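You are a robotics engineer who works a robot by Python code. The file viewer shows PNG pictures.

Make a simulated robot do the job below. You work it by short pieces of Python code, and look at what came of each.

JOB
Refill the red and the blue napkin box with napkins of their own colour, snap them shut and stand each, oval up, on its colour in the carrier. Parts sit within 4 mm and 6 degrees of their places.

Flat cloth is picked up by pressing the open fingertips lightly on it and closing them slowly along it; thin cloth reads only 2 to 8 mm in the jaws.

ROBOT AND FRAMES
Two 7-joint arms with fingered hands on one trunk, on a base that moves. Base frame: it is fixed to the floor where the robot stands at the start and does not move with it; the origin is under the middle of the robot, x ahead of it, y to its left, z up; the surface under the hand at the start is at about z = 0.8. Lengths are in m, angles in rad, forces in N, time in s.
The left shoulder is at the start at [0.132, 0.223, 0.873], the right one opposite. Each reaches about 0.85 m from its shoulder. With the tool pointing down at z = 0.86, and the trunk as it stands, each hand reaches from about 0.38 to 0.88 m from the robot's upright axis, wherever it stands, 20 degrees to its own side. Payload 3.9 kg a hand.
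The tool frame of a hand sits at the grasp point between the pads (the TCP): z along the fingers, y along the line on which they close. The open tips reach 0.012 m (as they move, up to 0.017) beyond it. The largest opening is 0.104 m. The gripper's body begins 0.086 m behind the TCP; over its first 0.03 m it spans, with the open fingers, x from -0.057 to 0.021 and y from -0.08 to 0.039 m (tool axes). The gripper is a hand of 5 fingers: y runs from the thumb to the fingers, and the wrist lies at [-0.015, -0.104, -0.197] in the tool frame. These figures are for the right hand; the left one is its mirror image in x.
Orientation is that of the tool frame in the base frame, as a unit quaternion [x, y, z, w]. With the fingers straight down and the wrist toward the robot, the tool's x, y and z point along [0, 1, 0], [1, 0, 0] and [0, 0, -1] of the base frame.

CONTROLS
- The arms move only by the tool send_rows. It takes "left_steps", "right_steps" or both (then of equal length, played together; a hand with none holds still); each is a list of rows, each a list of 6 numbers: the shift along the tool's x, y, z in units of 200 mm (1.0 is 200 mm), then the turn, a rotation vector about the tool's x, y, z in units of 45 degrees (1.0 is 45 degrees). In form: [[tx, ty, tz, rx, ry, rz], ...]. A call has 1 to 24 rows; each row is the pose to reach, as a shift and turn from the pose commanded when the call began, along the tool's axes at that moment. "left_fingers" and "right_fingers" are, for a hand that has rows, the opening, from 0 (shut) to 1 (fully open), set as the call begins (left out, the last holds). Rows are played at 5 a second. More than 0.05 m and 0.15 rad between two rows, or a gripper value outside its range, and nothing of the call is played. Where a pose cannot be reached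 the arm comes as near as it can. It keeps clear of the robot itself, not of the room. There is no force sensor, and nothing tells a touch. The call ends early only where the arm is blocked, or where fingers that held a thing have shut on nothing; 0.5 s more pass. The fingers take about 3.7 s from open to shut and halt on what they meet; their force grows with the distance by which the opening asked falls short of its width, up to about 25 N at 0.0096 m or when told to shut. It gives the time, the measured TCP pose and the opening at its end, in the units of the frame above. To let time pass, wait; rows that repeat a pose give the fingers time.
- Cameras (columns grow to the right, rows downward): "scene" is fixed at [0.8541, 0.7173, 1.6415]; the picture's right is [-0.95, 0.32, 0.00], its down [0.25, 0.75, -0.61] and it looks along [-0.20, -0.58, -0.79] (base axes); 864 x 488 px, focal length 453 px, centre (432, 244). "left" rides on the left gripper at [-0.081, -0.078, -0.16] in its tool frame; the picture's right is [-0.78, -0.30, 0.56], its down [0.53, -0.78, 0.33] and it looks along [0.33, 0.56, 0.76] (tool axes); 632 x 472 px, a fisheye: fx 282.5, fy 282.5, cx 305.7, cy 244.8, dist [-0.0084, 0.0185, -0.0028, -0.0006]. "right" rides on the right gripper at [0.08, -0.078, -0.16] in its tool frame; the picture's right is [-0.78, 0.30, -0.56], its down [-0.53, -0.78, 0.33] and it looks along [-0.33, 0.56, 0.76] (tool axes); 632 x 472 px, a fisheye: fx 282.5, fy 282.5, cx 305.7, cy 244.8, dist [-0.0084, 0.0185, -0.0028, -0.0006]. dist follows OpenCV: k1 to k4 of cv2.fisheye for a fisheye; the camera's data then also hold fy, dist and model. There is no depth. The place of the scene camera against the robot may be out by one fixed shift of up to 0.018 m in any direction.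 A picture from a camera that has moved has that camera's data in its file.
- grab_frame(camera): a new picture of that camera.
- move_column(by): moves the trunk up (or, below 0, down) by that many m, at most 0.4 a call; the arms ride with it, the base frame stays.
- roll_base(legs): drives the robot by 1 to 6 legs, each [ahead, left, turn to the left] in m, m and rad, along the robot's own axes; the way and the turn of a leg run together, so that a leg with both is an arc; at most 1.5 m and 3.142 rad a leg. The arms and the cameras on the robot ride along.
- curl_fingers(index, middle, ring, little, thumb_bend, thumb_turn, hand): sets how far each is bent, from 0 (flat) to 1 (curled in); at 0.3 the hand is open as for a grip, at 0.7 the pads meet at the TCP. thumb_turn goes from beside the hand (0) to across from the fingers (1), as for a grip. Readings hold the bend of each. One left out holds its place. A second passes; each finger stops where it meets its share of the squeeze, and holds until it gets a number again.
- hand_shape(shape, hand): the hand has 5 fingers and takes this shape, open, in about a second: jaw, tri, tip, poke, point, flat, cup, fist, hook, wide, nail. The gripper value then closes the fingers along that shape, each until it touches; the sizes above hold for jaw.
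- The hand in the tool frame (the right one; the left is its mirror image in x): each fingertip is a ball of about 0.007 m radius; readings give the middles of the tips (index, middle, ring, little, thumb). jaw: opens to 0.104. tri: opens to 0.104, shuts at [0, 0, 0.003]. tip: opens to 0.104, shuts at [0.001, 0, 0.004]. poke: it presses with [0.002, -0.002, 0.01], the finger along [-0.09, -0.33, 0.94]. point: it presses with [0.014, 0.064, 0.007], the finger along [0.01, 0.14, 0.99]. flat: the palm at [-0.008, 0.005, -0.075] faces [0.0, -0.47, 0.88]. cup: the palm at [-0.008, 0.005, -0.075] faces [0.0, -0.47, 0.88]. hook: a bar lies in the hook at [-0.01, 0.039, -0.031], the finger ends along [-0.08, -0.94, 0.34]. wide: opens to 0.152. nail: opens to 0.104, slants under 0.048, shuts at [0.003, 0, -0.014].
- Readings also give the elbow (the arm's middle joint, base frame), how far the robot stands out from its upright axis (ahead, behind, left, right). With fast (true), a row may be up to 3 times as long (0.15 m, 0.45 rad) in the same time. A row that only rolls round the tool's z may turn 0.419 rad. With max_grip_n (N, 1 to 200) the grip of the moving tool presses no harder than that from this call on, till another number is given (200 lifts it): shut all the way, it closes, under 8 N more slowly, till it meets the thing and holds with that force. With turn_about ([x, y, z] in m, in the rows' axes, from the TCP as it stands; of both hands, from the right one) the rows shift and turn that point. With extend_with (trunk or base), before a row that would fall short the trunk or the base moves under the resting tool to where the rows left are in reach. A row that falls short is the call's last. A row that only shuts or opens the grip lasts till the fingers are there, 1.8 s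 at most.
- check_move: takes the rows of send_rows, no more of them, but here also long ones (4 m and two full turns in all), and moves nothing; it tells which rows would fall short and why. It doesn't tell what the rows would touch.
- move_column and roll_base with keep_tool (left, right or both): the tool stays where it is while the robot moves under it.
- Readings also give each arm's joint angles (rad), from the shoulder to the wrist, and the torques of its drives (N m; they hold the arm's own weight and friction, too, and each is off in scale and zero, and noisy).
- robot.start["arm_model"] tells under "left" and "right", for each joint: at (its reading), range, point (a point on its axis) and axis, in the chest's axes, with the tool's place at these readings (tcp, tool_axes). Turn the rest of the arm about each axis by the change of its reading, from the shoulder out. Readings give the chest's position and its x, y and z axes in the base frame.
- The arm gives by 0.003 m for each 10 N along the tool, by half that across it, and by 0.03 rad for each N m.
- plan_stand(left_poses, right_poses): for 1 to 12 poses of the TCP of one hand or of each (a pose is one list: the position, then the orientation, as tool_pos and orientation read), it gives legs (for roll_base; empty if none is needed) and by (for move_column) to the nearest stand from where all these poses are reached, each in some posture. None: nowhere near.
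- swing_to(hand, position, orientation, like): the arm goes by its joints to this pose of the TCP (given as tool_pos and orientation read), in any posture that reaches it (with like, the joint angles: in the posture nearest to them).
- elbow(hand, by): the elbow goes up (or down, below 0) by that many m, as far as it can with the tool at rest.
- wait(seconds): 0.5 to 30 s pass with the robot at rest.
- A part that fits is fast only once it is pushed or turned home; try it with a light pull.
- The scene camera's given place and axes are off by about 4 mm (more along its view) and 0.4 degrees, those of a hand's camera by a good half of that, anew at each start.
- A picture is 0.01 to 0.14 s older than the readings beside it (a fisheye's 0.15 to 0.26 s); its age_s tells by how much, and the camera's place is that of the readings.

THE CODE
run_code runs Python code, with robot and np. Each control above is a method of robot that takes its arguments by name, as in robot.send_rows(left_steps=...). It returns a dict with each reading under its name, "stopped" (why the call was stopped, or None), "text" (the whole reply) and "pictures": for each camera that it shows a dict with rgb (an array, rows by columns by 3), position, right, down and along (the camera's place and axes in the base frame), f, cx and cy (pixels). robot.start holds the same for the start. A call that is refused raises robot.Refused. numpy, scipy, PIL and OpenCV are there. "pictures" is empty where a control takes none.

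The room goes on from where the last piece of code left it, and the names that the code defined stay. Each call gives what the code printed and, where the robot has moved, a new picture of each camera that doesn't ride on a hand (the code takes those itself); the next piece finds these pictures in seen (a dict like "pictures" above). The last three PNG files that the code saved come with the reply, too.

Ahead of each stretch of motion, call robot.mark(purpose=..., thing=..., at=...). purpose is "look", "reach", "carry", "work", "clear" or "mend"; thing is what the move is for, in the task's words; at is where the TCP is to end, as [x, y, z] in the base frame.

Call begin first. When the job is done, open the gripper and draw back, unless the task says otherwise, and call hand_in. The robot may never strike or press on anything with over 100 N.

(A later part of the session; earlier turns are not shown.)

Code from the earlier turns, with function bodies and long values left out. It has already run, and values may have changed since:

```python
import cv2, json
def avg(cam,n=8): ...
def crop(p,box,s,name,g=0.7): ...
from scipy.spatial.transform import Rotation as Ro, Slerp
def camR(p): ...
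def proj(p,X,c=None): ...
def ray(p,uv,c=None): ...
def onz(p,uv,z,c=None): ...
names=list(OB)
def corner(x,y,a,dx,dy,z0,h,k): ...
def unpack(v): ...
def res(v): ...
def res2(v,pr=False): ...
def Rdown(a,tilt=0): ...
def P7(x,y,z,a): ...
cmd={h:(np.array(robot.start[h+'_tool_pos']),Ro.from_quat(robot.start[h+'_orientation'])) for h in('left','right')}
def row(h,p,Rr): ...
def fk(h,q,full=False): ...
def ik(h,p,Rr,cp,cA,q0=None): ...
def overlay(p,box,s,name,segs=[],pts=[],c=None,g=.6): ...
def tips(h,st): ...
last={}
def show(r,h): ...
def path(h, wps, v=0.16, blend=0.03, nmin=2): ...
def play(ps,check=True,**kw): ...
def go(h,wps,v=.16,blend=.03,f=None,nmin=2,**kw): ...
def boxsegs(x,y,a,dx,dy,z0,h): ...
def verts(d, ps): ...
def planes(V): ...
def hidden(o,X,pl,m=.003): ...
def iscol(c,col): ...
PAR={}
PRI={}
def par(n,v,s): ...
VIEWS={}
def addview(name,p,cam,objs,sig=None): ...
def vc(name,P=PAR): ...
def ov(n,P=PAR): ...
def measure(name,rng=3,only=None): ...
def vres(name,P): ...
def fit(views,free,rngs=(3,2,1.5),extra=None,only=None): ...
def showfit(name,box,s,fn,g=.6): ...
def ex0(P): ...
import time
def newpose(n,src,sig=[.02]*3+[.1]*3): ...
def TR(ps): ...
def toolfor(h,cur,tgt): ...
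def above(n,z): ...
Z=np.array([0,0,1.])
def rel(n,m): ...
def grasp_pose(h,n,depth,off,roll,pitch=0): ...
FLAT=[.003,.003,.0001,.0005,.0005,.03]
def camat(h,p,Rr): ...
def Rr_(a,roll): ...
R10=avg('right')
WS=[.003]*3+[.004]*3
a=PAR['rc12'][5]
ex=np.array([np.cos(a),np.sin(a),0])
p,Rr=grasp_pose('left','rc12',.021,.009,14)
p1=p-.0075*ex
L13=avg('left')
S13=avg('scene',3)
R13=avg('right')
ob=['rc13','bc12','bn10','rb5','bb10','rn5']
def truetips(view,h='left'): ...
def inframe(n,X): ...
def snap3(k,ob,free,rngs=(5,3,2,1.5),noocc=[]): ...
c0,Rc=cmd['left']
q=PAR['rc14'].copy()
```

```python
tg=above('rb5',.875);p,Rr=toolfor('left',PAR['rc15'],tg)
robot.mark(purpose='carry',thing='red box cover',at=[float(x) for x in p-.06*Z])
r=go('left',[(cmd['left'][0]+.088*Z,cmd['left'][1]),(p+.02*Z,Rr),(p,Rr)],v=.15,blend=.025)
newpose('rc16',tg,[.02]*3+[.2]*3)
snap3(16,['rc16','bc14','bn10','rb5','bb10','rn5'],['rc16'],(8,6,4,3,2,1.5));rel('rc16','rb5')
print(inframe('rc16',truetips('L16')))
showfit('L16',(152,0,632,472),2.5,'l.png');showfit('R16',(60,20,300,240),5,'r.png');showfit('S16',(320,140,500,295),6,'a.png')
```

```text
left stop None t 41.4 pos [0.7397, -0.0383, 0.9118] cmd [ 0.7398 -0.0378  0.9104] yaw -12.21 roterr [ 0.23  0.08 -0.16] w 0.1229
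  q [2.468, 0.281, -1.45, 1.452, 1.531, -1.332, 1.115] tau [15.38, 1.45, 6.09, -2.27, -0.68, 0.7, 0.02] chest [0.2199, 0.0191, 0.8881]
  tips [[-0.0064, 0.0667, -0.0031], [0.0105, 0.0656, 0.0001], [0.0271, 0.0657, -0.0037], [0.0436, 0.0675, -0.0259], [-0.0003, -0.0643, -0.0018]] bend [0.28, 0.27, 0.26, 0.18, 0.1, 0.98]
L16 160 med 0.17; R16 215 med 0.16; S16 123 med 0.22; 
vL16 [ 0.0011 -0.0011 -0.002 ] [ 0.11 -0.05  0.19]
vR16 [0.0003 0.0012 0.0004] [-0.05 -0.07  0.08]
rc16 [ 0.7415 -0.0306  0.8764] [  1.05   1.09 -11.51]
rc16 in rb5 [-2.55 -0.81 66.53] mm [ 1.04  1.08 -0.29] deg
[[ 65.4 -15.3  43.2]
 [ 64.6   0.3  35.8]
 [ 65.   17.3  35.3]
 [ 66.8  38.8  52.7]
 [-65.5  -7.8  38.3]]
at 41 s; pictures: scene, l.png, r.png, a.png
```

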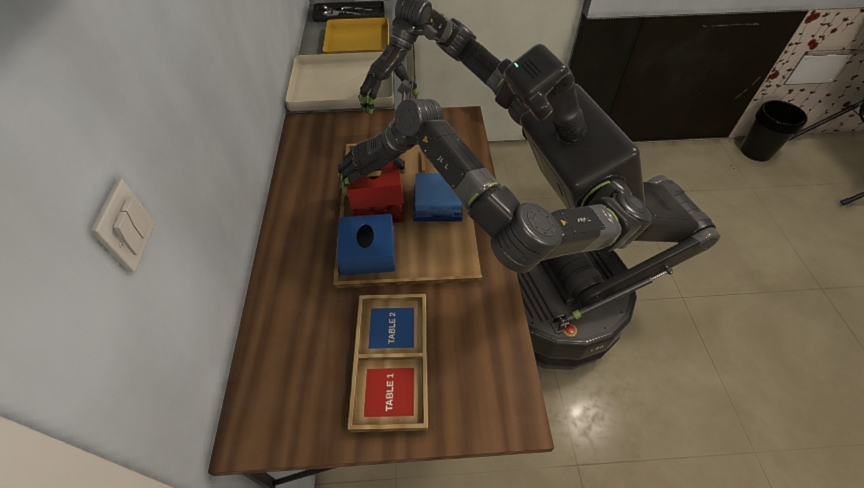

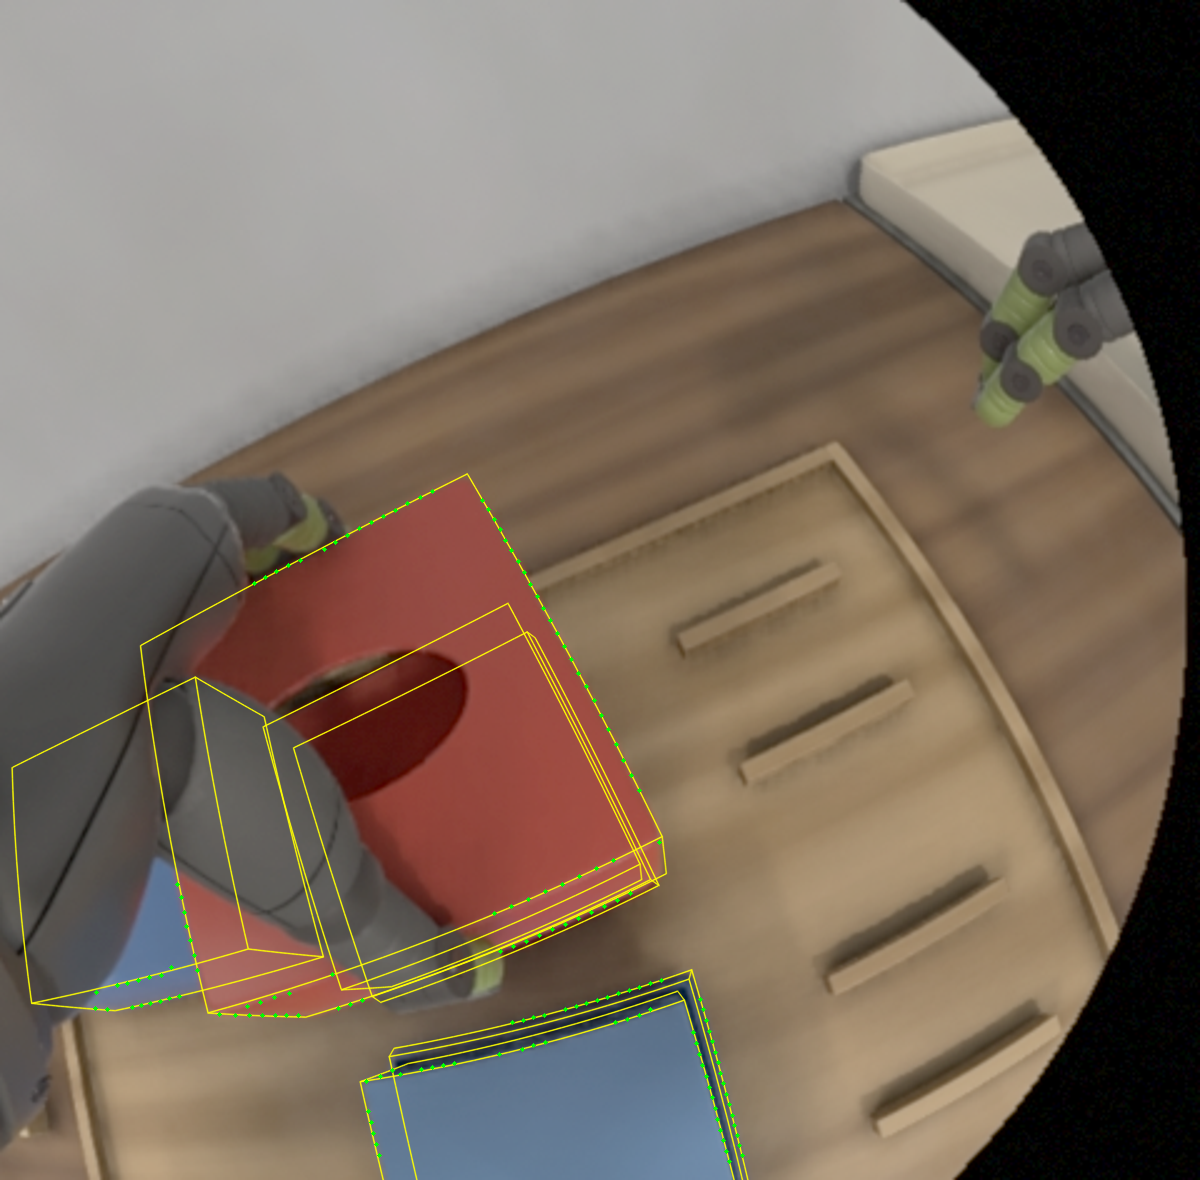

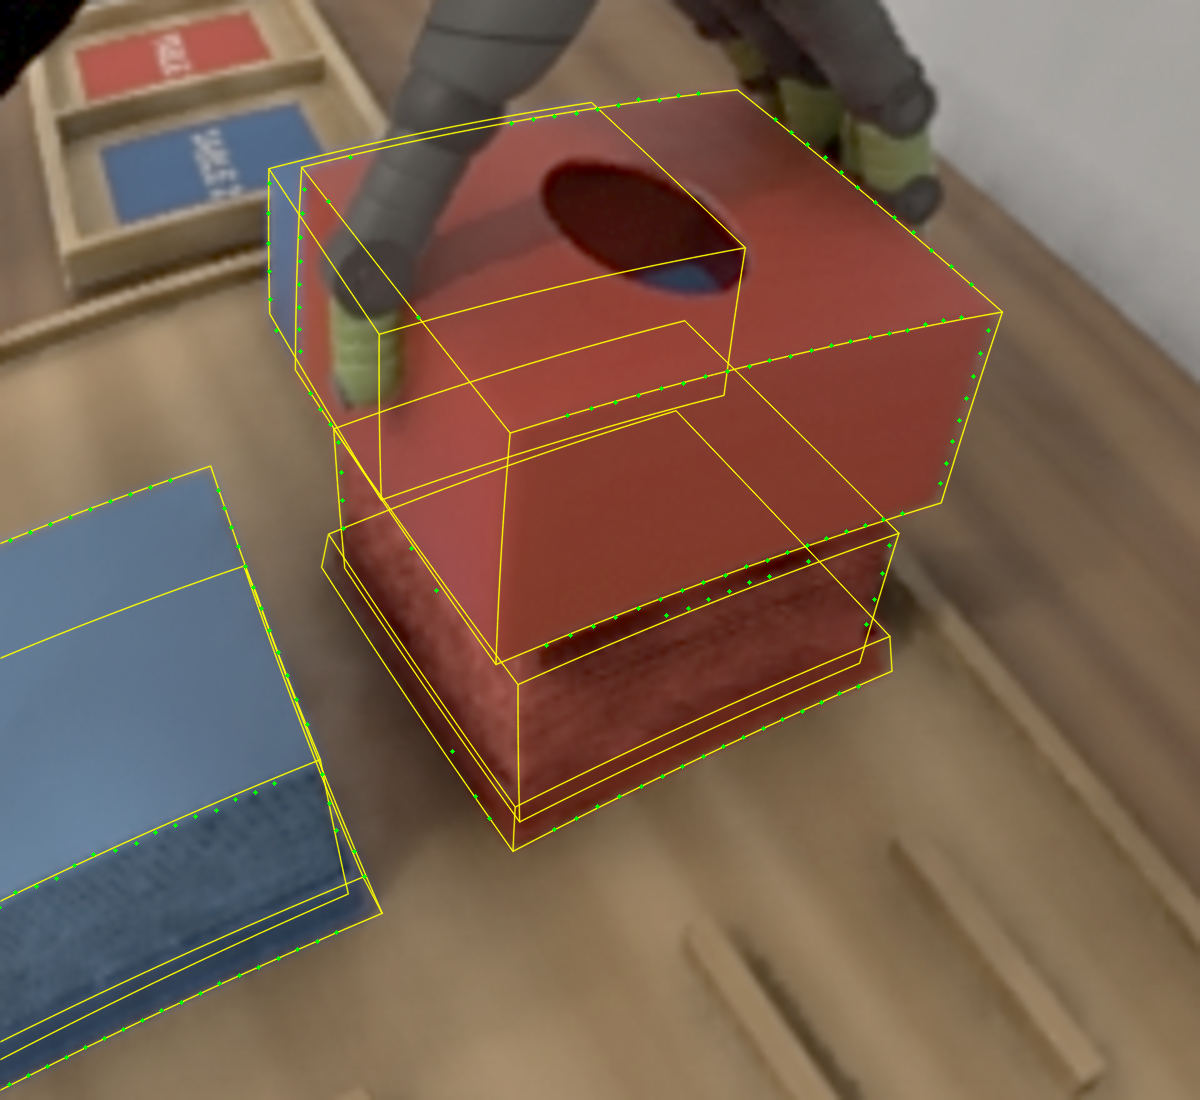

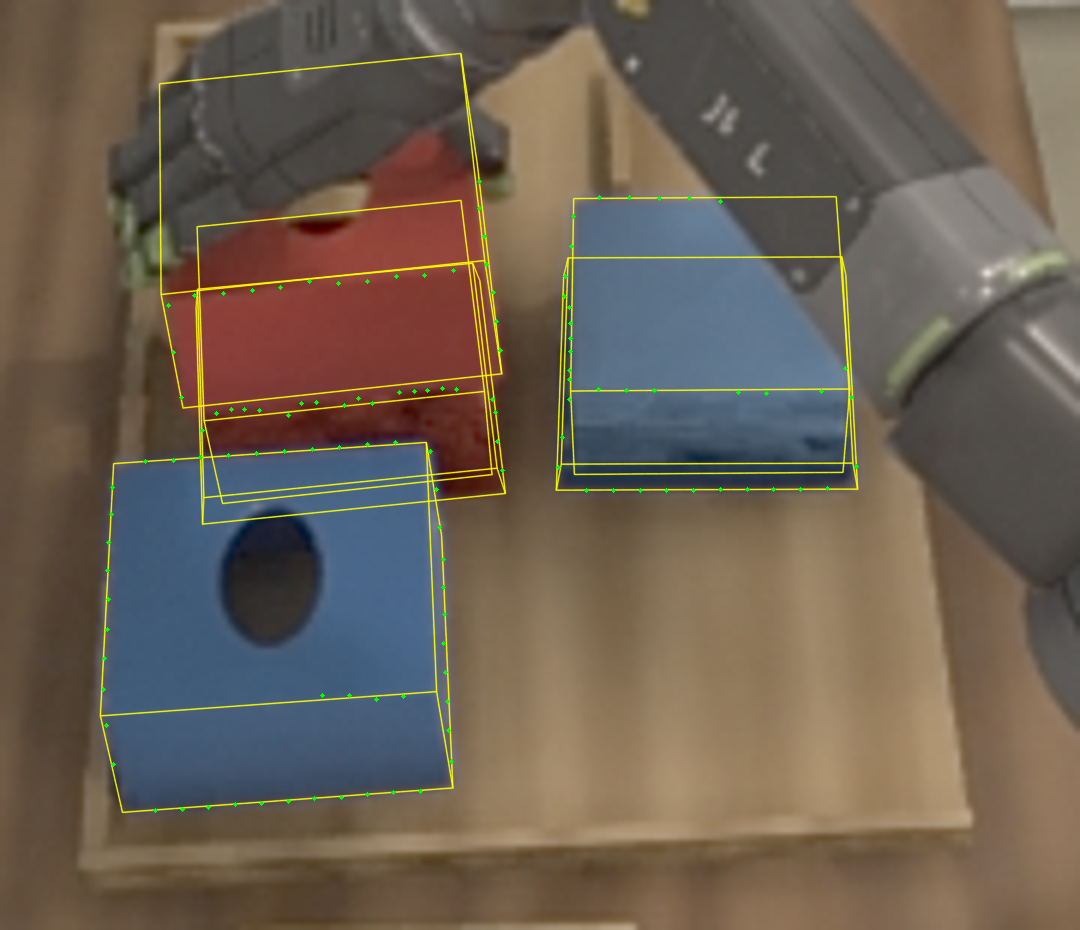

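```python
par('ec',[.002,.002],.003);par('en',[.001,.001],.003);par('eb',[.001,.001],.001)
def vres(name,P):
    v=VIEWS[name];r=[];Xs=[];U=[];N=[]
    for n,(i,j,t,uv,nr,nv) in v['pack'].items():
        V=ov(n,P);X=V[i]*(1-t[:,None])+V[j]*t[:,None];m=(j-i)==4
        if m.any():
            V=verts(P['d'+n[1]]-np.r_[P['e'+n[1]],0],P[n]);X[m]=(V[i]*(1-t[:,None])+V[j]*t[:,None])[m]
        Xs.append(X);U.append(uv);N.append(nr*np.where(nv==2,.6,1)[:,None])
    if not Xs:return np.zeros(0)
    return ((proj(v['p'],np.concatenate(Xs),vc(name,P))-np.concatenate(U))*np.concatenate(N)).sum(1)
for n in('rn5','bn10'):PRI[n]=(np.r_[PAR[n][:3],0,0,PAR[n][5]],np.array([.01,.01,.01,.001,.001,.1]))
PRI['rb5']=(PAR['rb5'].copy(),np.array([.01,.01,.01,.0005,.0005,.1]));PRI['bb10']=(PAR['bb10'].copy(),np.array([.01,.01,.01,.0005,.0005,.1]))
def ex1(P): return np.r_[ex0(P),np.array([P['rb5'][2]-P['rb'][2],P['bb10'][2]-P['bb'][2],P['rn5'][2]-P['bn10'][2]])/.0001]
vs=['S0','L0','R0','R1','R3','R5','R6','R8','R10','L10','S10','L13','R13','L16','R16','S16']
t0=time.time()
fit(vs,['S','L','R']+['v'+w for w in vs if w[0]!='S']+['dc','dn','db','ec','en','rn3','bn8','bn5','rb5','rn5','bb10','bn10','rc13','bc12','bc14','rc16']+names,rngs=(2,),extra=ex1);print(time.time()-t0)
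rel('rc16','rb5');rel('rn5','rb5');rel('bn10','bb10');rel('bb10','bb');rel('rb5','rb')
```

```text
S0 225 med 0.12; L0 263 med 0.10; R0 356 med 0.09; R1 535 med 0.09; R3 356 med 0.08; R5 317 med 0.08; R6 337 med 0.08; R8 423 med 0.09; R10 266 med 0.10; L10 261 med 0.13; S10 177 med 0.15; L13 347 med 0.08; R13 261 med 0.10; L16 165 med 0.13; R16 224 med 0.12; S16 129 med 0.25; 
S [0.0056 0.0166 0.0007] [ 0.05 -0.43  0.  ]
L [-0.0002 -0.0006 -0.001 ] [-0.09  0.1  -0.11]
R [-0.0003  0.0016  0.0005] [-0.11 -0.15 -0.06]
vL0 [-0.0001  0.0001 -0.0002] [-0.   -0.01 -0.03]
vR0 [ 0.0009  0.0001 -0.0002] [-0.01  0.02 -0.05]
vR1 [-0.0001 -0.001  -0.0009] [ 0.   -0.04  0.05]
vR3 [0.0009 0.0013 0.0005] [ 0.02 -0.03 -0.07]
vR5 [-0.0004 -0.0007  0.0002] [0.01 0.05 0.03]
vR6 [-0.001   0.0009 -0.0008] [ 0.02  0.04 -0.02]
vR8 [-0.0003 -0.0003  0.0013] [-0.01 -0.07  0.04]
vR10 [ 0.0002 -0.0019  0.0022] [-0.13 -0.02  0.1 ]
vL10 [ 0.0005 -0.0006  0.0014] [-0.08  0.02 -0.04]
vL13 [-0.0003 -0.0007  0.0011] [0.13 0.07 0.04]
vR13 [-0.0005  0.0007 -0.0002] [-0.11  0.11  0.03]
vL16 [ 0.0001 -0.0018 -0.0011] [-0.12  0.07  0.11]
vR16 [ 0.0001  0.0007 -0.0001] [-0.12  0.01  0.04]
dc [0.117  0.1204 0.0573] []
dn [0.1077 0.1073 0.0484] []
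db [0.1152 0.12   0.0129] []
ec [0.0014 0.0021] []
en [0.0013 0.001 ] []
rn3 [ 0.7409 -0.0431  0.8325] [-13.44   3.11 -11.79]
bn8 [0.601  0.0071 0.8375] [  1.68   0.04 -18.37]
bn5 [ 0.7044 -0.1752  0.8223] [  0.11   0.   -12.46]
rb5 [ 0.7442 -0.0309  0.81  ] [  0.01   0.01 -11.19]
rn5 [ 0.7427 -0.0314  0.8124] [  0.05  -0.   -11.  ]
bb10 [0.6013 0.0067 0.8101] [  0.02   0.   -18.51]
bn10 [0.601  0.0071 0.8124] [  0.05  -0.01 -17.81]
rc13 [0.6663 0.1319 0.8096] [ -0.01   0.01 -17.67]
bc12 [0.799  0.0969 0.8095] [ -0.    -0.01 -13.26]
bc14 [0.7989 0.097  0.8096] [ -0.    -0.02 -13.41]
rc16 [ 0.7414 -0.0309  0.8763] [  0.85   0.81 -11.47]
rc [0.6402 0.1473 0.8099] [ -0.01  -0.04 -18.41]
bc [0.7991 0.0972 0.8097] [ -0.04  -0.01 -13.41]
rn [ 0.5617 -0.1359  0.8224] [  0.    -0.01 -15.42]
bn [ 0.7044 -0.1751  0.8225] [  0.    -0.01 -12.42]
rb [ 0.744  -0.0324  0.81  ] [  0.01   0.01 -11.34]
bb [0.6012 0.0067 0.8101] [  0.01  -0.01 -18.41]
40.5391263961792
rc16 in rb5 [-2.85 -0.56 66.34] mm [ 0.85  0.8  -0.28] deg
rn5 in rb5 [-1.38 -0.8   2.43] mm [ 0.04 -0.01  0.18] deg
bn10 in bb10 [-0.41  0.2   2.26] mm [ 0.03 -0.01  0.7 ] deg
bb10 in bb [0.06 0.08 0.01] mm [ 0.    0.01 -0.1 ] deg
rb5 in rb [-0.1   1.61 -0.01] mm [0.   0.   0.16] deg
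at 41 s; pictures: none, as the robot has not moved
```

```python
tg=above('rb5',.828);p,Rr=toolfor('left',PAR['rc16'],tg)
r=go('left',[(p+.04*Z,Rr),(p,Rr)],v=.06,blend=.004)
newpose('rc17',tg,[.02]*3+[.2]*3)
snap3(17,['rc17','bc14','bn10','rb5','bb10'],['rc17'],(5,3,2,1.5));rel('rc17','rb5')
print(inframe('rc17',truetips('L17')))
showfit('L17',(152,100,552,472),3,'l.png');showfit('R17',(90,40,280,220),6,'r.png');showfit('S17',(330,145,430,235),10,'a.png')
```

```text
left stop None t 43.5 pos [0.7426, -0.0368, 0.8639] cmd [ 0.7424 -0.0372  0.8622] yaw -11.86 roterr [ 0.4  -0.07 -0.1 ] w 0.1208
  q [2.402, 0.319, -1.508, 1.559, 1.442, -1.244, 1.199] tau [13.4, 1.17, 5.27, -1.73, -0.2, 0.23, 0.08] chest [0.2196, 0.0189, 0.8882]
  tips [[-0.0052, 0.065, -0.0016], [0.0111, 0.0644, 0.0006], [0.0283, 0.0654, -0.003], [0.044, 0.0649, -0.0241], [-0.0009, -0.0662, -0.0027]] bend [0.29, 0.28, 0.27, 0.19, 0.1, 0.97]
L17 131 med 0.13; R17 197 med 0.08; S17 99 med 0.18; 
vL17 [ 0.0005 -0.0002  0.0008] [-0.22 -0.14 -0.14]
vR17 [ 0.0017  0.0001 -0.0007] [-0.11  0.01  0.01]
rc17 [ 0.7439 -0.0327  0.8248] [ -1.26   0.12 -10.27]
rc17 in rb5 [ 0.04 -1.84 14.8 ] mm [-1.27  0.11  0.91] deg
[[ 64.1 -11.2  41.7]
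 [ 63.9   4.2  35.9]
 [ 65.3  21.8  35.5]
 [ 65.1  41.8  52.6]
 [-67.   -3.7  40.3]]
at 44 s; pictures: scene, l.png, r.png, a.png
```

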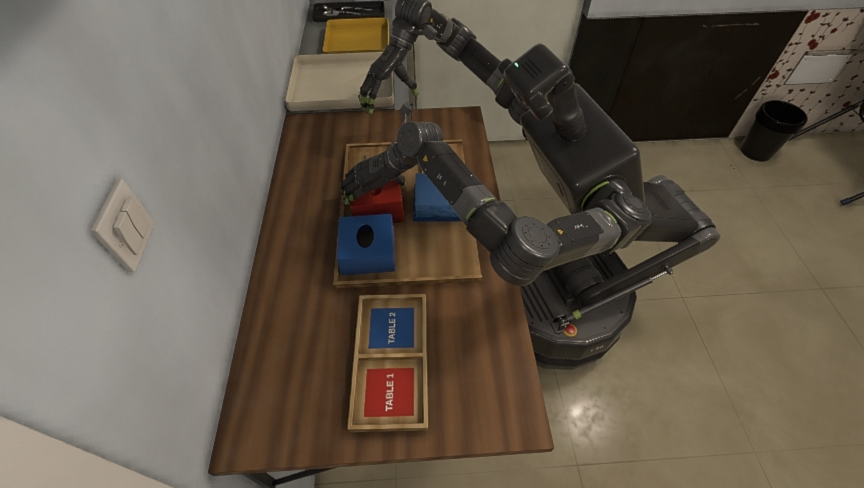

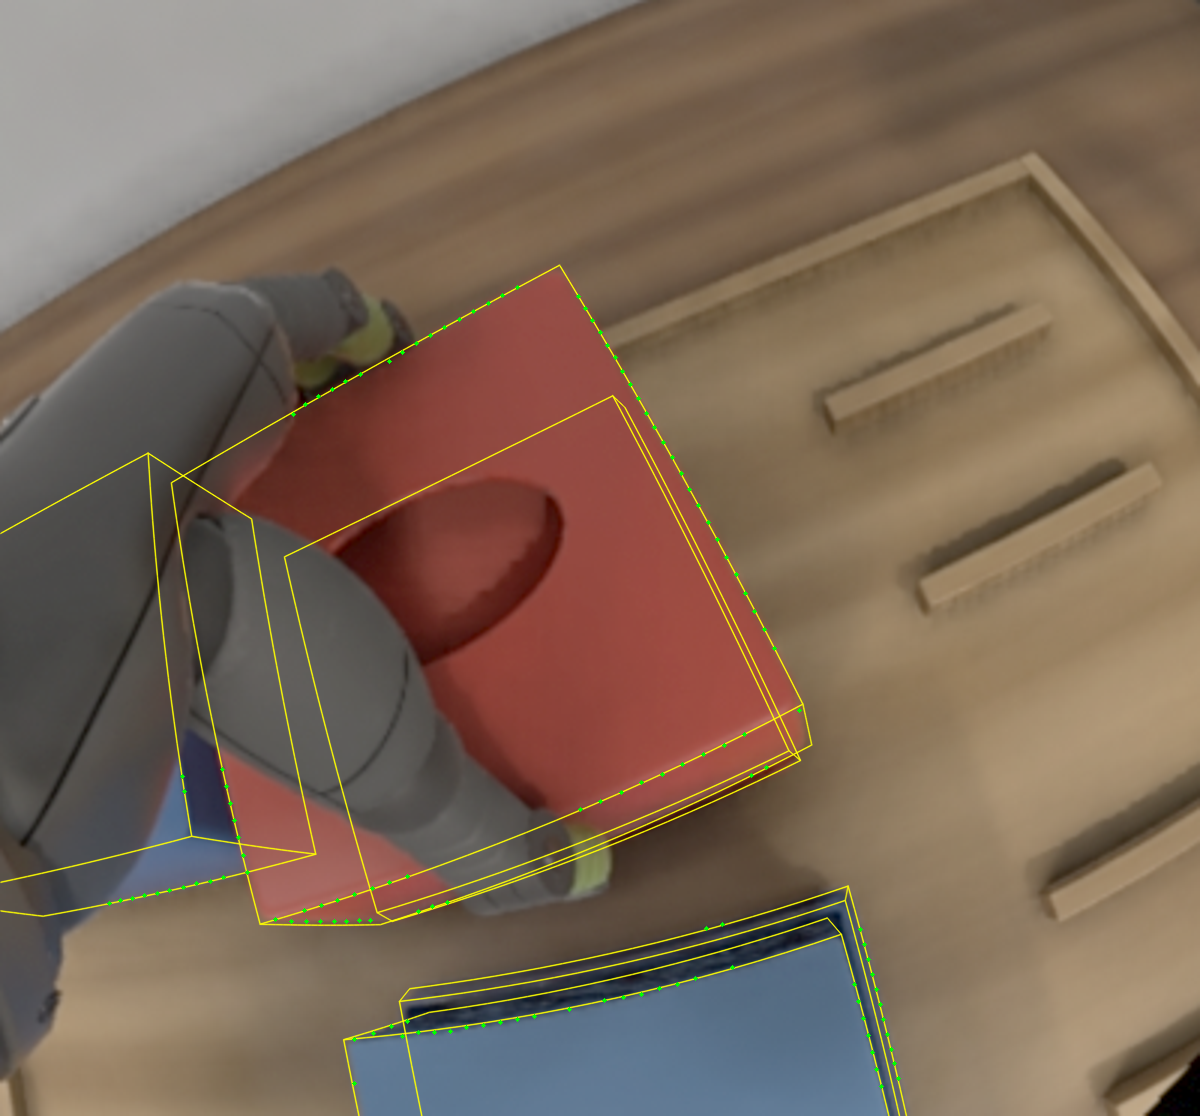

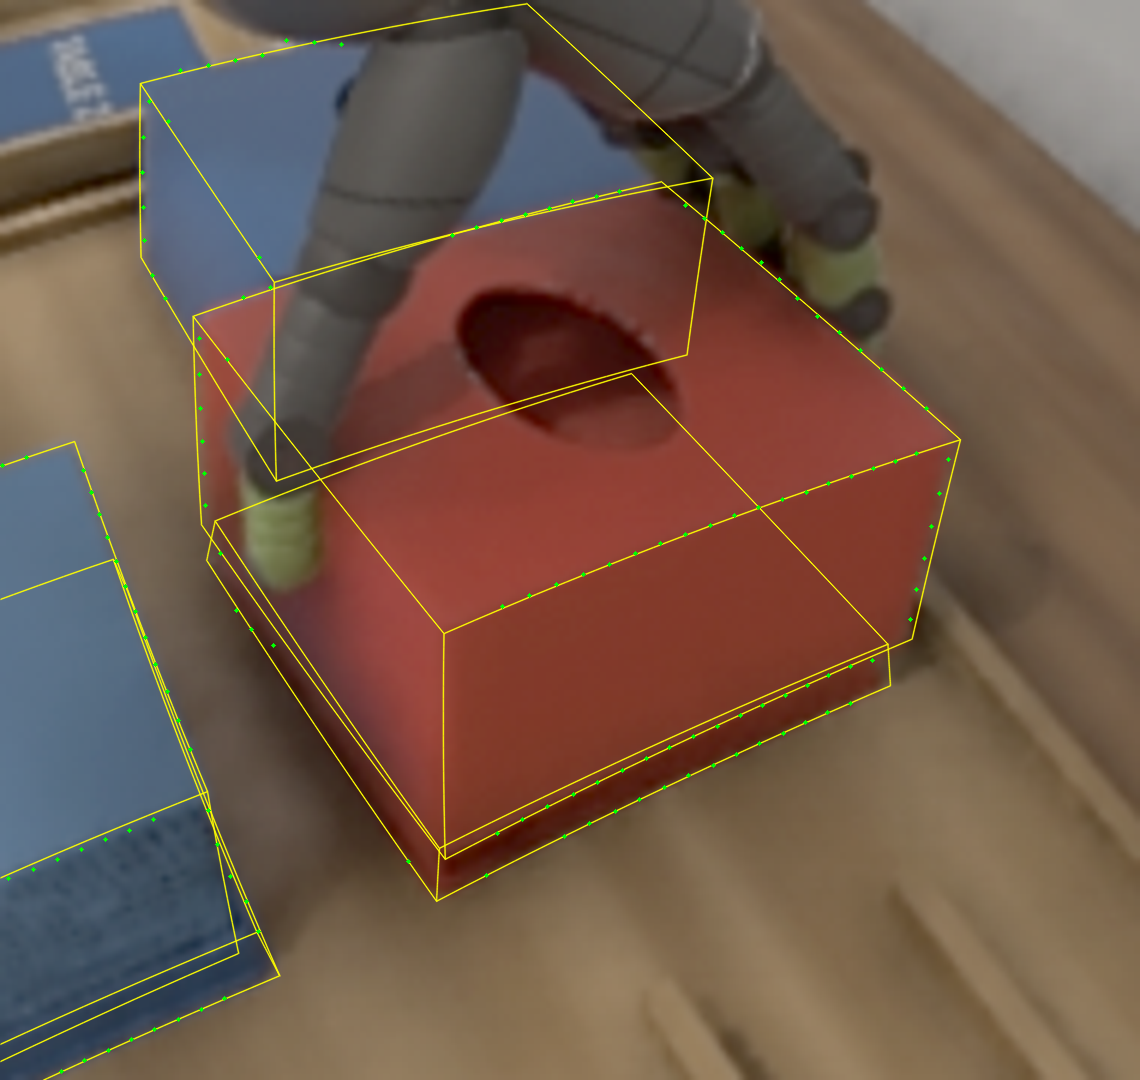

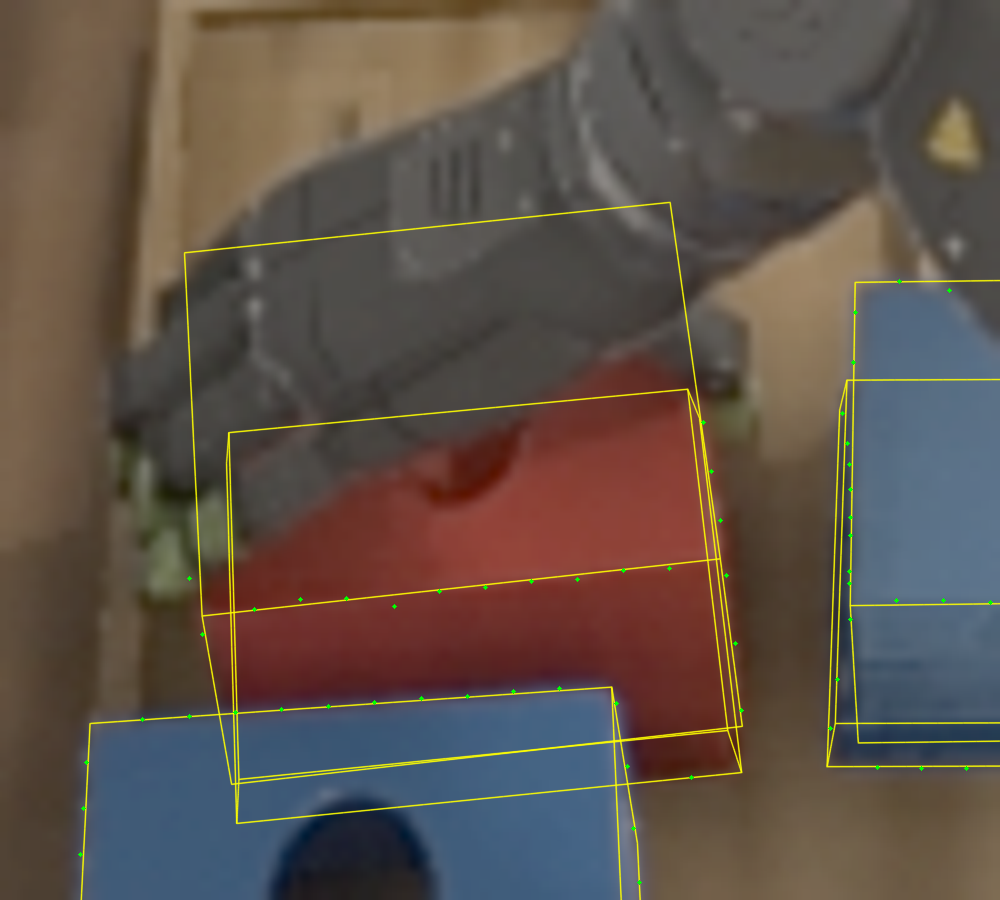

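```python
def gray(p):
    g=np.log(p['fl'].mean(2)+10);g=g-cv2.GaussianBlur(g,(0,0),6);return np.clip(128+g*400,0,255).astype(np.uint8)
mk=np.zeros((472,632),np.uint8)
cv2.fillPoly(mk,[np.array([(30,270),(150,215),(260,170),(290,90),(340,150),(300,200),(340,260),(310,330),(250,360),(230,460),(120,440)])],255)
ptsR=cv2.goodFeaturesToTrack(gray(R10),60,.03,6,mask=mk)
XR=np.array([onz(R10,u[0]+.5,.814,vc('R10')) for u in ptsR])
def track(w):
    q,s,e=cv2.calcOpticalFlowPyrLK(gray(R10),gray(VIEWS[w]['p']),ptsR,None,winSize=(15,15),maxLevel=1)
    d=(q-ptsR)[:,0];ok=(s[:,0]>0)&(np.linalg.norm(d-np.median(d,0),axis=1)<.6)
    print(w,'flow',np.median(d,0),ok.sum(),len(ok))
    return lambda P:((proj(VIEWS[w]['p'],XR[ok],vc(w,P))-(q[ok,0]+.5))/.3).ravel()
def inhand(n,w):
    v=VIEWS[w];c=vc(w);Rm=camR(v['p']);o=v['p']['position']+Rm@c[:3];Rc_=Ro.from_matrix(Rm)*Ro.from_rotvec(c[3:]);p0,r0=TR(PAR[n])
    return Rc_.inv().apply(p0-o),Rc_.inv()*r0
def slip(n0,w0,n1,w1):
    (p0,r0),(p1,r1)=inhand(n0,w0),inhand(n1,w1);print('slip',n0,n1,(r0.inv().apply(p1-p0)*1000).round(2),np.degrees((r0.inv()*r1).as_rotvec()).round(2))
fit(['L16','R16','S16'],['vL16','vR16','rc16'],rngs=(2,1.5),extra=track('R16'));rel('rc16','rb5')
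par('rb17',PAR['rb5'],FLAT)
for c in 'LRS':VIEWS[c+'17']['objs']=['rc17','bc14','bn10','rb17','bb10']
fit(['L17','R17','S17'],['vL17','vR17','rc17','rb17'],rngs=(3,2,1.5),extra=track('R17'));rel('rc17','rb5');rel('rb17','rb5')
slip('rc15','L15','rc16','L16');slip('rc16','L16','rc17','L17')
crop(VIEWS['R17']['p'],(110,110,260,205),9,'r.png',.45)
```

```text
R16 flow [-0.1807 -0.5716] 39 60
L16 161 med 0.11; R16 218 med 0.14; S16 123 med 0.23; 
vL16 [ 0.0003 -0.0016 -0.0014] [-0.07  0.03  0.1 ]
vR16 [-0.0002  0.0013 -0.    ] [0.01 0.03 0.07]
rc16 [ 0.7413 -0.0308  0.8764] [  0.9    0.71 -11.44]
rc16 in rb5 [-2.94 -0.53 66.48] mm [ 0.89  0.7  -0.26] deg
R17 flow [-0.1952 -0.7764] 31 60
L17 126 med 0.12; R17 197 med 0.09; S17 100 med 0.19; 
vL17 [ 0.0006 -0.0002  0.0007] [-0.21 -0.15 -0.13]
vR17 [ 0.0017  0.0004 -0.0008] [-0.08  0.01  0.03]
rc17 [ 0.7439 -0.0327  0.8248] [ -1.26   0.12 -10.29]
rb17 [ 0.7443 -0.0308  0.81  ] [  0.01   0.01 -11.17]
rc17 in rb5 [-0.01 -1.86 14.89] mm [-1.27  0.11  0.89] deg
rb17 in rb5 [ 0.01  0.02 -0.  ] mm [-0.    0.    0.02] deg
slip rc15 rc16 [-1.54  0.05 -0.83] [ 0.66  0.64 -0.21]
slip rc16 rc17 [-0.84 -2.25  0.01] [-1.65  0.39  0.6 ]
at 44 s; pictures: r.png
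```

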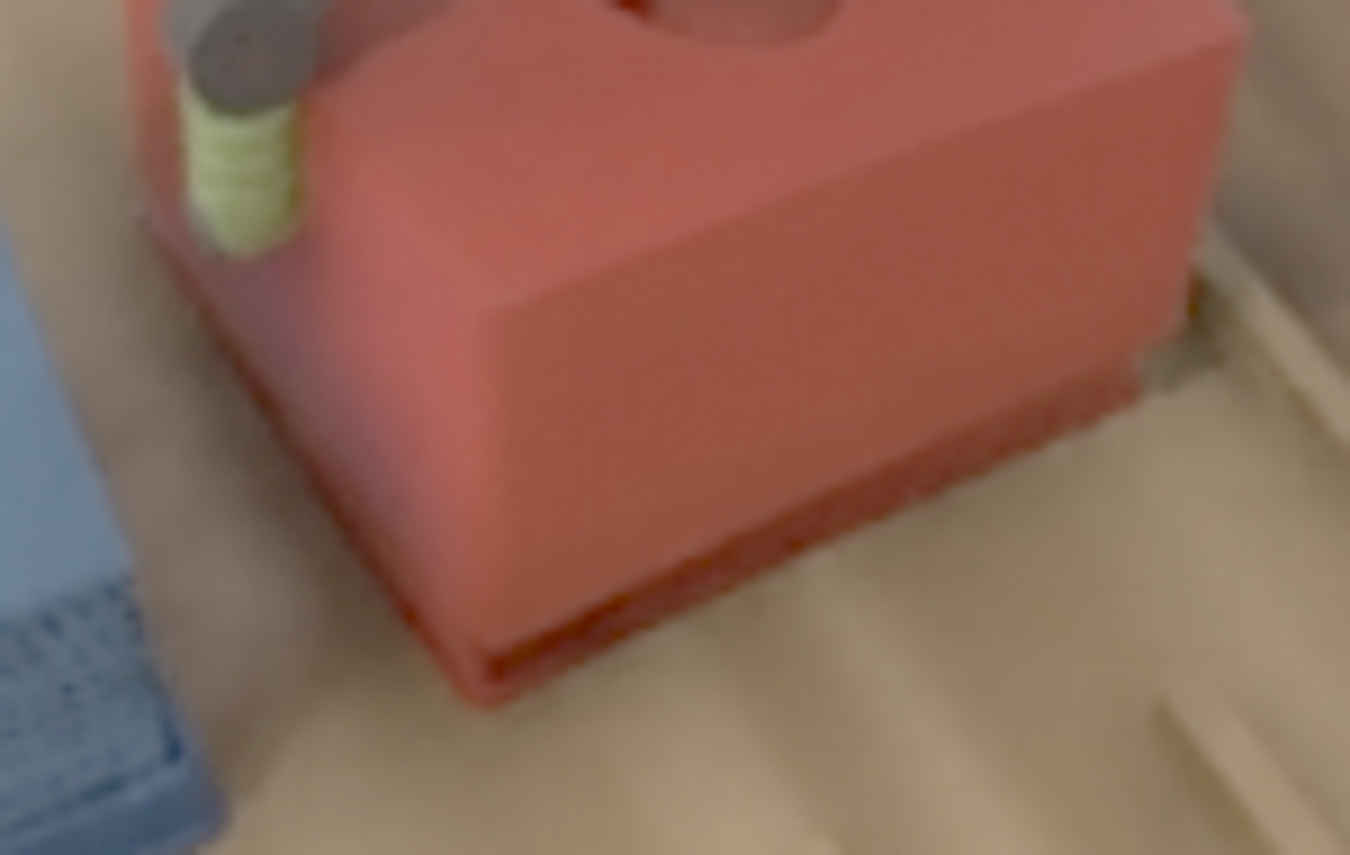

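```python
tg=above('rb5',.816);p,Rr=toolfor('left',PAR['rc17'],tg)
robot.mark(purpose='work',thing='red box cover',at=[float(x) for x in p-.008*Z])
r=play({'left':[(p+d*Z,Rr) for d in(.0088,.007,.004,.0015,0)]})
newpose('rc18',tg,[.02]*3+[.2]*3);par('rb18',PAR['rb5'],FLAT)
snap3(18,['rc18','bc14','bn10','rb18','bb10'],['rc18','rb18'],(5,3,2,1.5));rel('rc18','rb5');rel('rb18','rb5');slip('rc17','L17','rc18','L18')
showfit('L18',(152,100,552,472),3,'l.png');showfit('R18',(90,40,280,220),6,'r.png');crop(VIEWS['R18']['p'],(110,110,260,205),9,'a.png',.45)
```

```text
left stop None t 44.9 pos [0.7427, -0.0379, 0.8548] cmd [ 0.7424 -0.0361  0.8532] yaw -12.47 roterr [ 0.18 -0.31  0.2 ] w 0.1195
  q [2.391, 0.321, -1.517, 1.574, 1.419, -1.239, 1.196] tau [14.15, 0.79, 4.81, -2.21, -0.6, 0.19, 0.05] chest [0.2196, 0.0178, 0.889]
  tips [[-0.0052, 0.065, -0.0016], [0.0111, 0.0644, 0.0006], [0.0268, 0.0657, -0.0037], [0.0429, 0.0643, -0.0244], [-0.0002, -0.065, -0.0017]] bend [0.28, 0.27, 0.27, 0.21, 0.14, 0.97]
L18 114 med 0.10; R18 162 med 0.09; S18 88 med 0.18; 
vL18 [ 0.001  -0.0008 -0.0008] [-0.15 -0.09 -0.17]
vR18 [ 0.0017 -0.0001 -0.001 ] [-0.14  0.02  0.01]
rc18 [ 0.7443 -0.0329  0.8156] [ -3.16   0.6  -10.67]
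rb18 [ 0.7442 -0.0309  0.81  ] [  0.01   0.01 -11.19]
rc18 in rb5 [ 0.46 -1.96  5.61] mm [-3.17  0.59  0.51] deg
rb18 in rb5 [0. 0. 0.] mm [0. 0. 0.] deg
slip rc17 rc18 [-0.37 -2.38 -1.85] [-2.83  0.91  0.16]
at 45 s; pictures: scene, l.png, r.png, a.png
```

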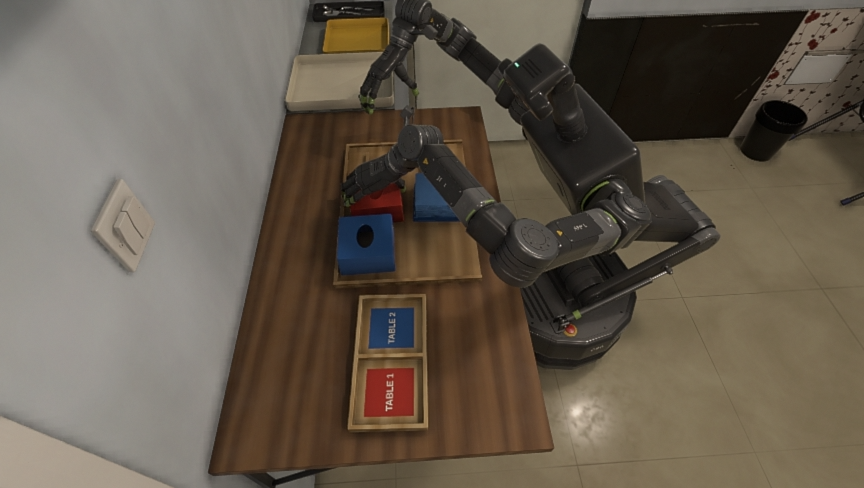

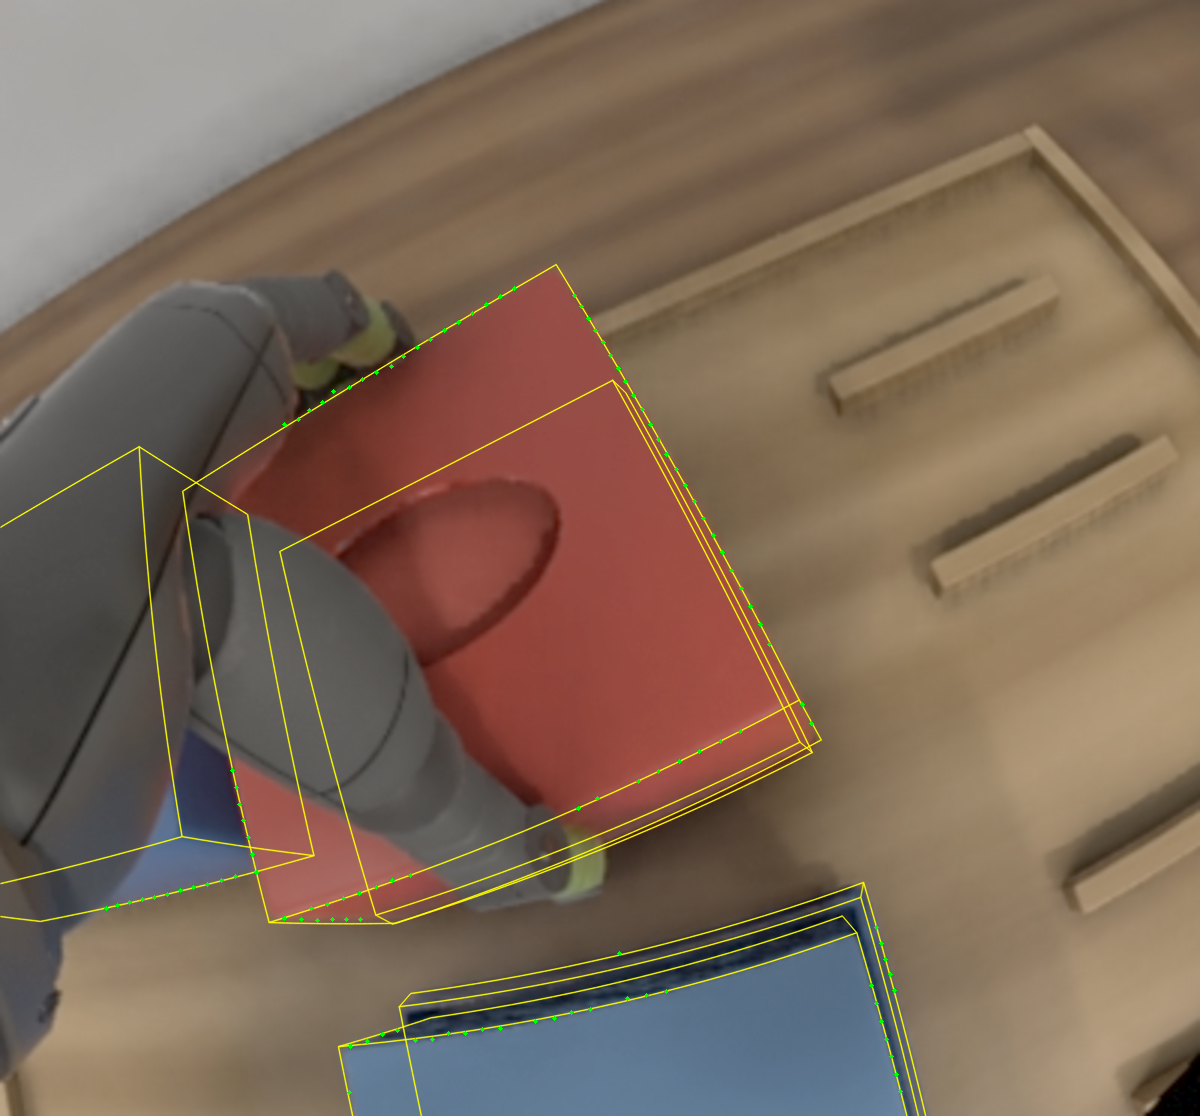

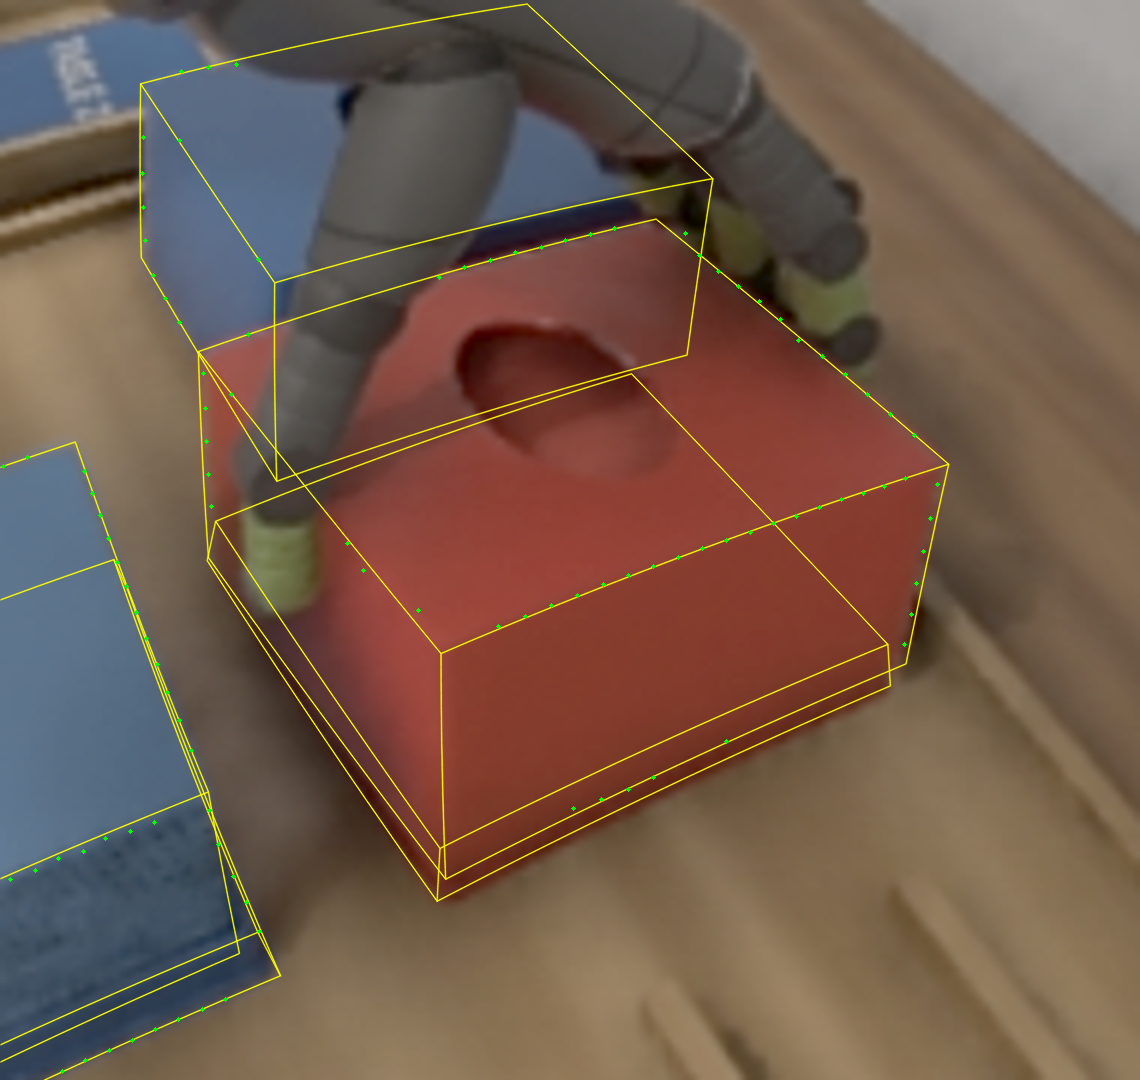

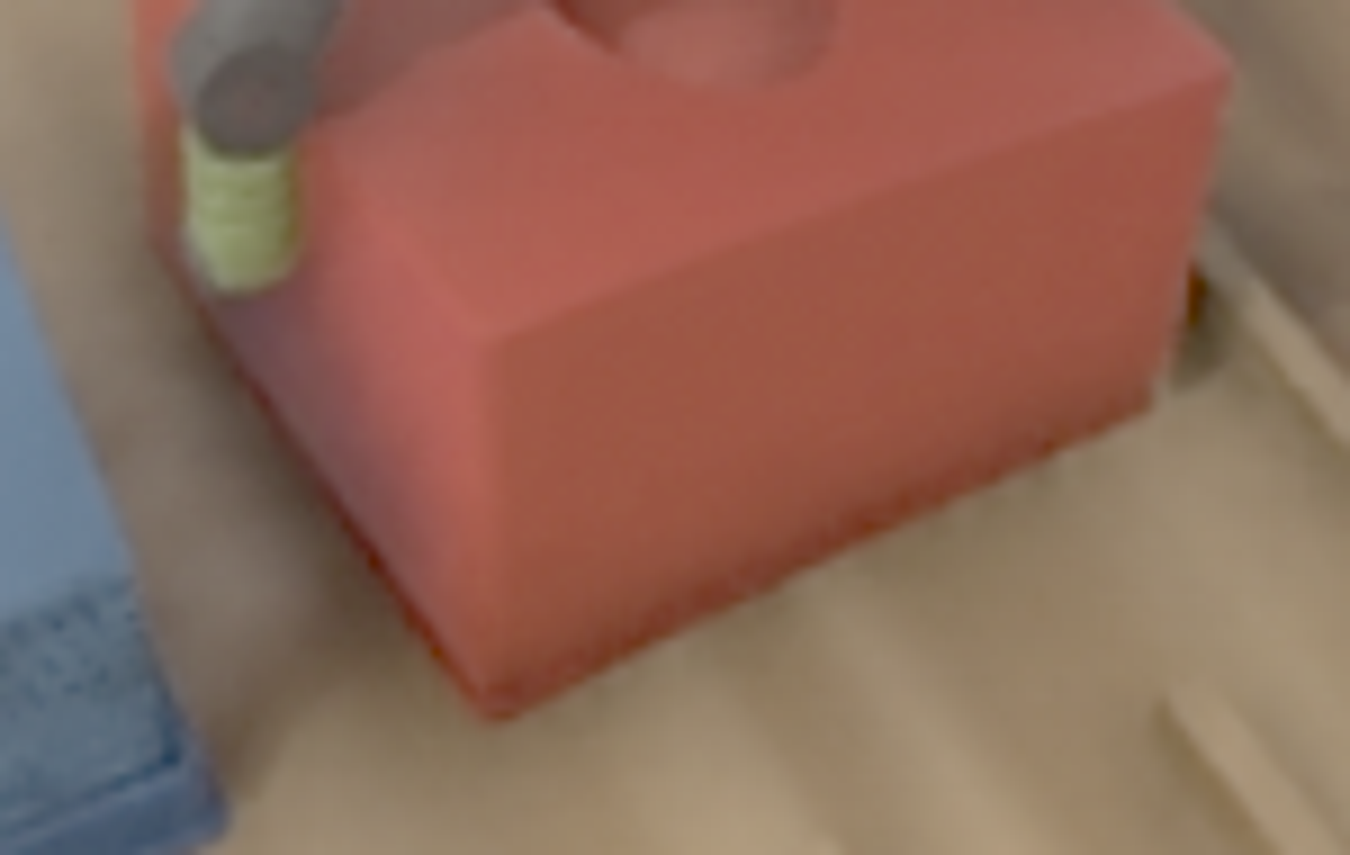

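```python
def force(r0,r1,h='left'):
    p,Rt,pts,axs=fk(h,r1[h+'_joint angles'],True);A=np.array(r1['chest axes']).T
    J=np.cross(axs,p-pts)@A.T;dt=np.array(r1[h+'_joint torques'])-r0[h+'_joint torques'];w=1/np.array([.8,.6,.5,.4,.15,.15,.08])
    return -np.linalg.lstsq(J*w[:,None],dt*w,rcond=None)[0].round(1)
r18=dict(last)
tg=PAR['rc18'].copy();tg[1]+=.001;tg[2]=.8125;tg[3]=np.radians(-1.2);tg[4]=0;p,Rr=toolfor('left',PAR['rc18'],tg)
r=play({'left':[(p-d*Z,Rr) for d in(0,.003,.006,.008)]});print(force(r18,r))
tg[3]=0;newpose('rc19',tg,[.02]*3+[.2]*3)
snap3(19,['rc19','bc14','bn10','bb10'],['rc19'],(5,3,2,1.5));rel('rc19','rb5');slip('rc18','L18','rc19','L19')
print(inframe('rc19',truetips('L19')))
showfit('L19',(152,100,552,472),3,'l.png');showfit('R19',(90,40,280,220),6,'r.png');crop(VIEWS['R19']['p'],(110,110,260,205),9,'a.png',.45)
```

```text
left stop None t 45.9 pos [0.7425, -0.0387, 0.8498] cmd [ 0.7418 -0.0363  0.842 ] yaw -12.66 roterr [ 0.08 -0.23  0.06] w 0.1209
  q [2.391, 0.309, -1.529, 1.578, 1.4, -1.25, 1.197] tau [7.8, 0.76, 0.13, -1.26, 0.27, -0.84, -0.1] chest [0.2167, 0.0186, 0.8897]
  tips [[-0.006, 0.0658, -0.0029], [0.011, 0.0639, -0.0003], [0.0268, 0.0657, -0.0037], [0.0429, 0.0643, -0.0244], [-0.0005, -0.0645, -0.0029]] bend [0.27, 0.27, 0.26, 0.2, 0.14, 0.97]
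[-0.6 -0.3 11.7]
L19 139 med 0.10; R19 181 med 0.14; S19 98 med 0.18; 
vL19 [ 0.0005 -0.0009 -0.0006] [-0.09  0.06 -0.13]
vR19 [ 0.0003 -0.0011  0.0007] [-0.11 -0.01  0.05]
rc19 [ 0.7441 -0.032   0.8115] [ -0.22   0.16 -10.93]
rc19 in rb5 [ 0.08 -1.17  1.52] mm [-0.23  0.15  0.26] deg
slip rc18 rc19 [0.2  1.18 0.48] [ 1.3  -0.04 -0.08]
[[ 64.8 -15.3  44.6]
 [ 63.6   0.9  38.7]
 [ 65.8  17.1  39. ]
 [ 64.5  36.9  56.2]
 [-65.2  -6.2  40. ]]
at 46 s; pictures: scene, l.png, r.png, a.png
```

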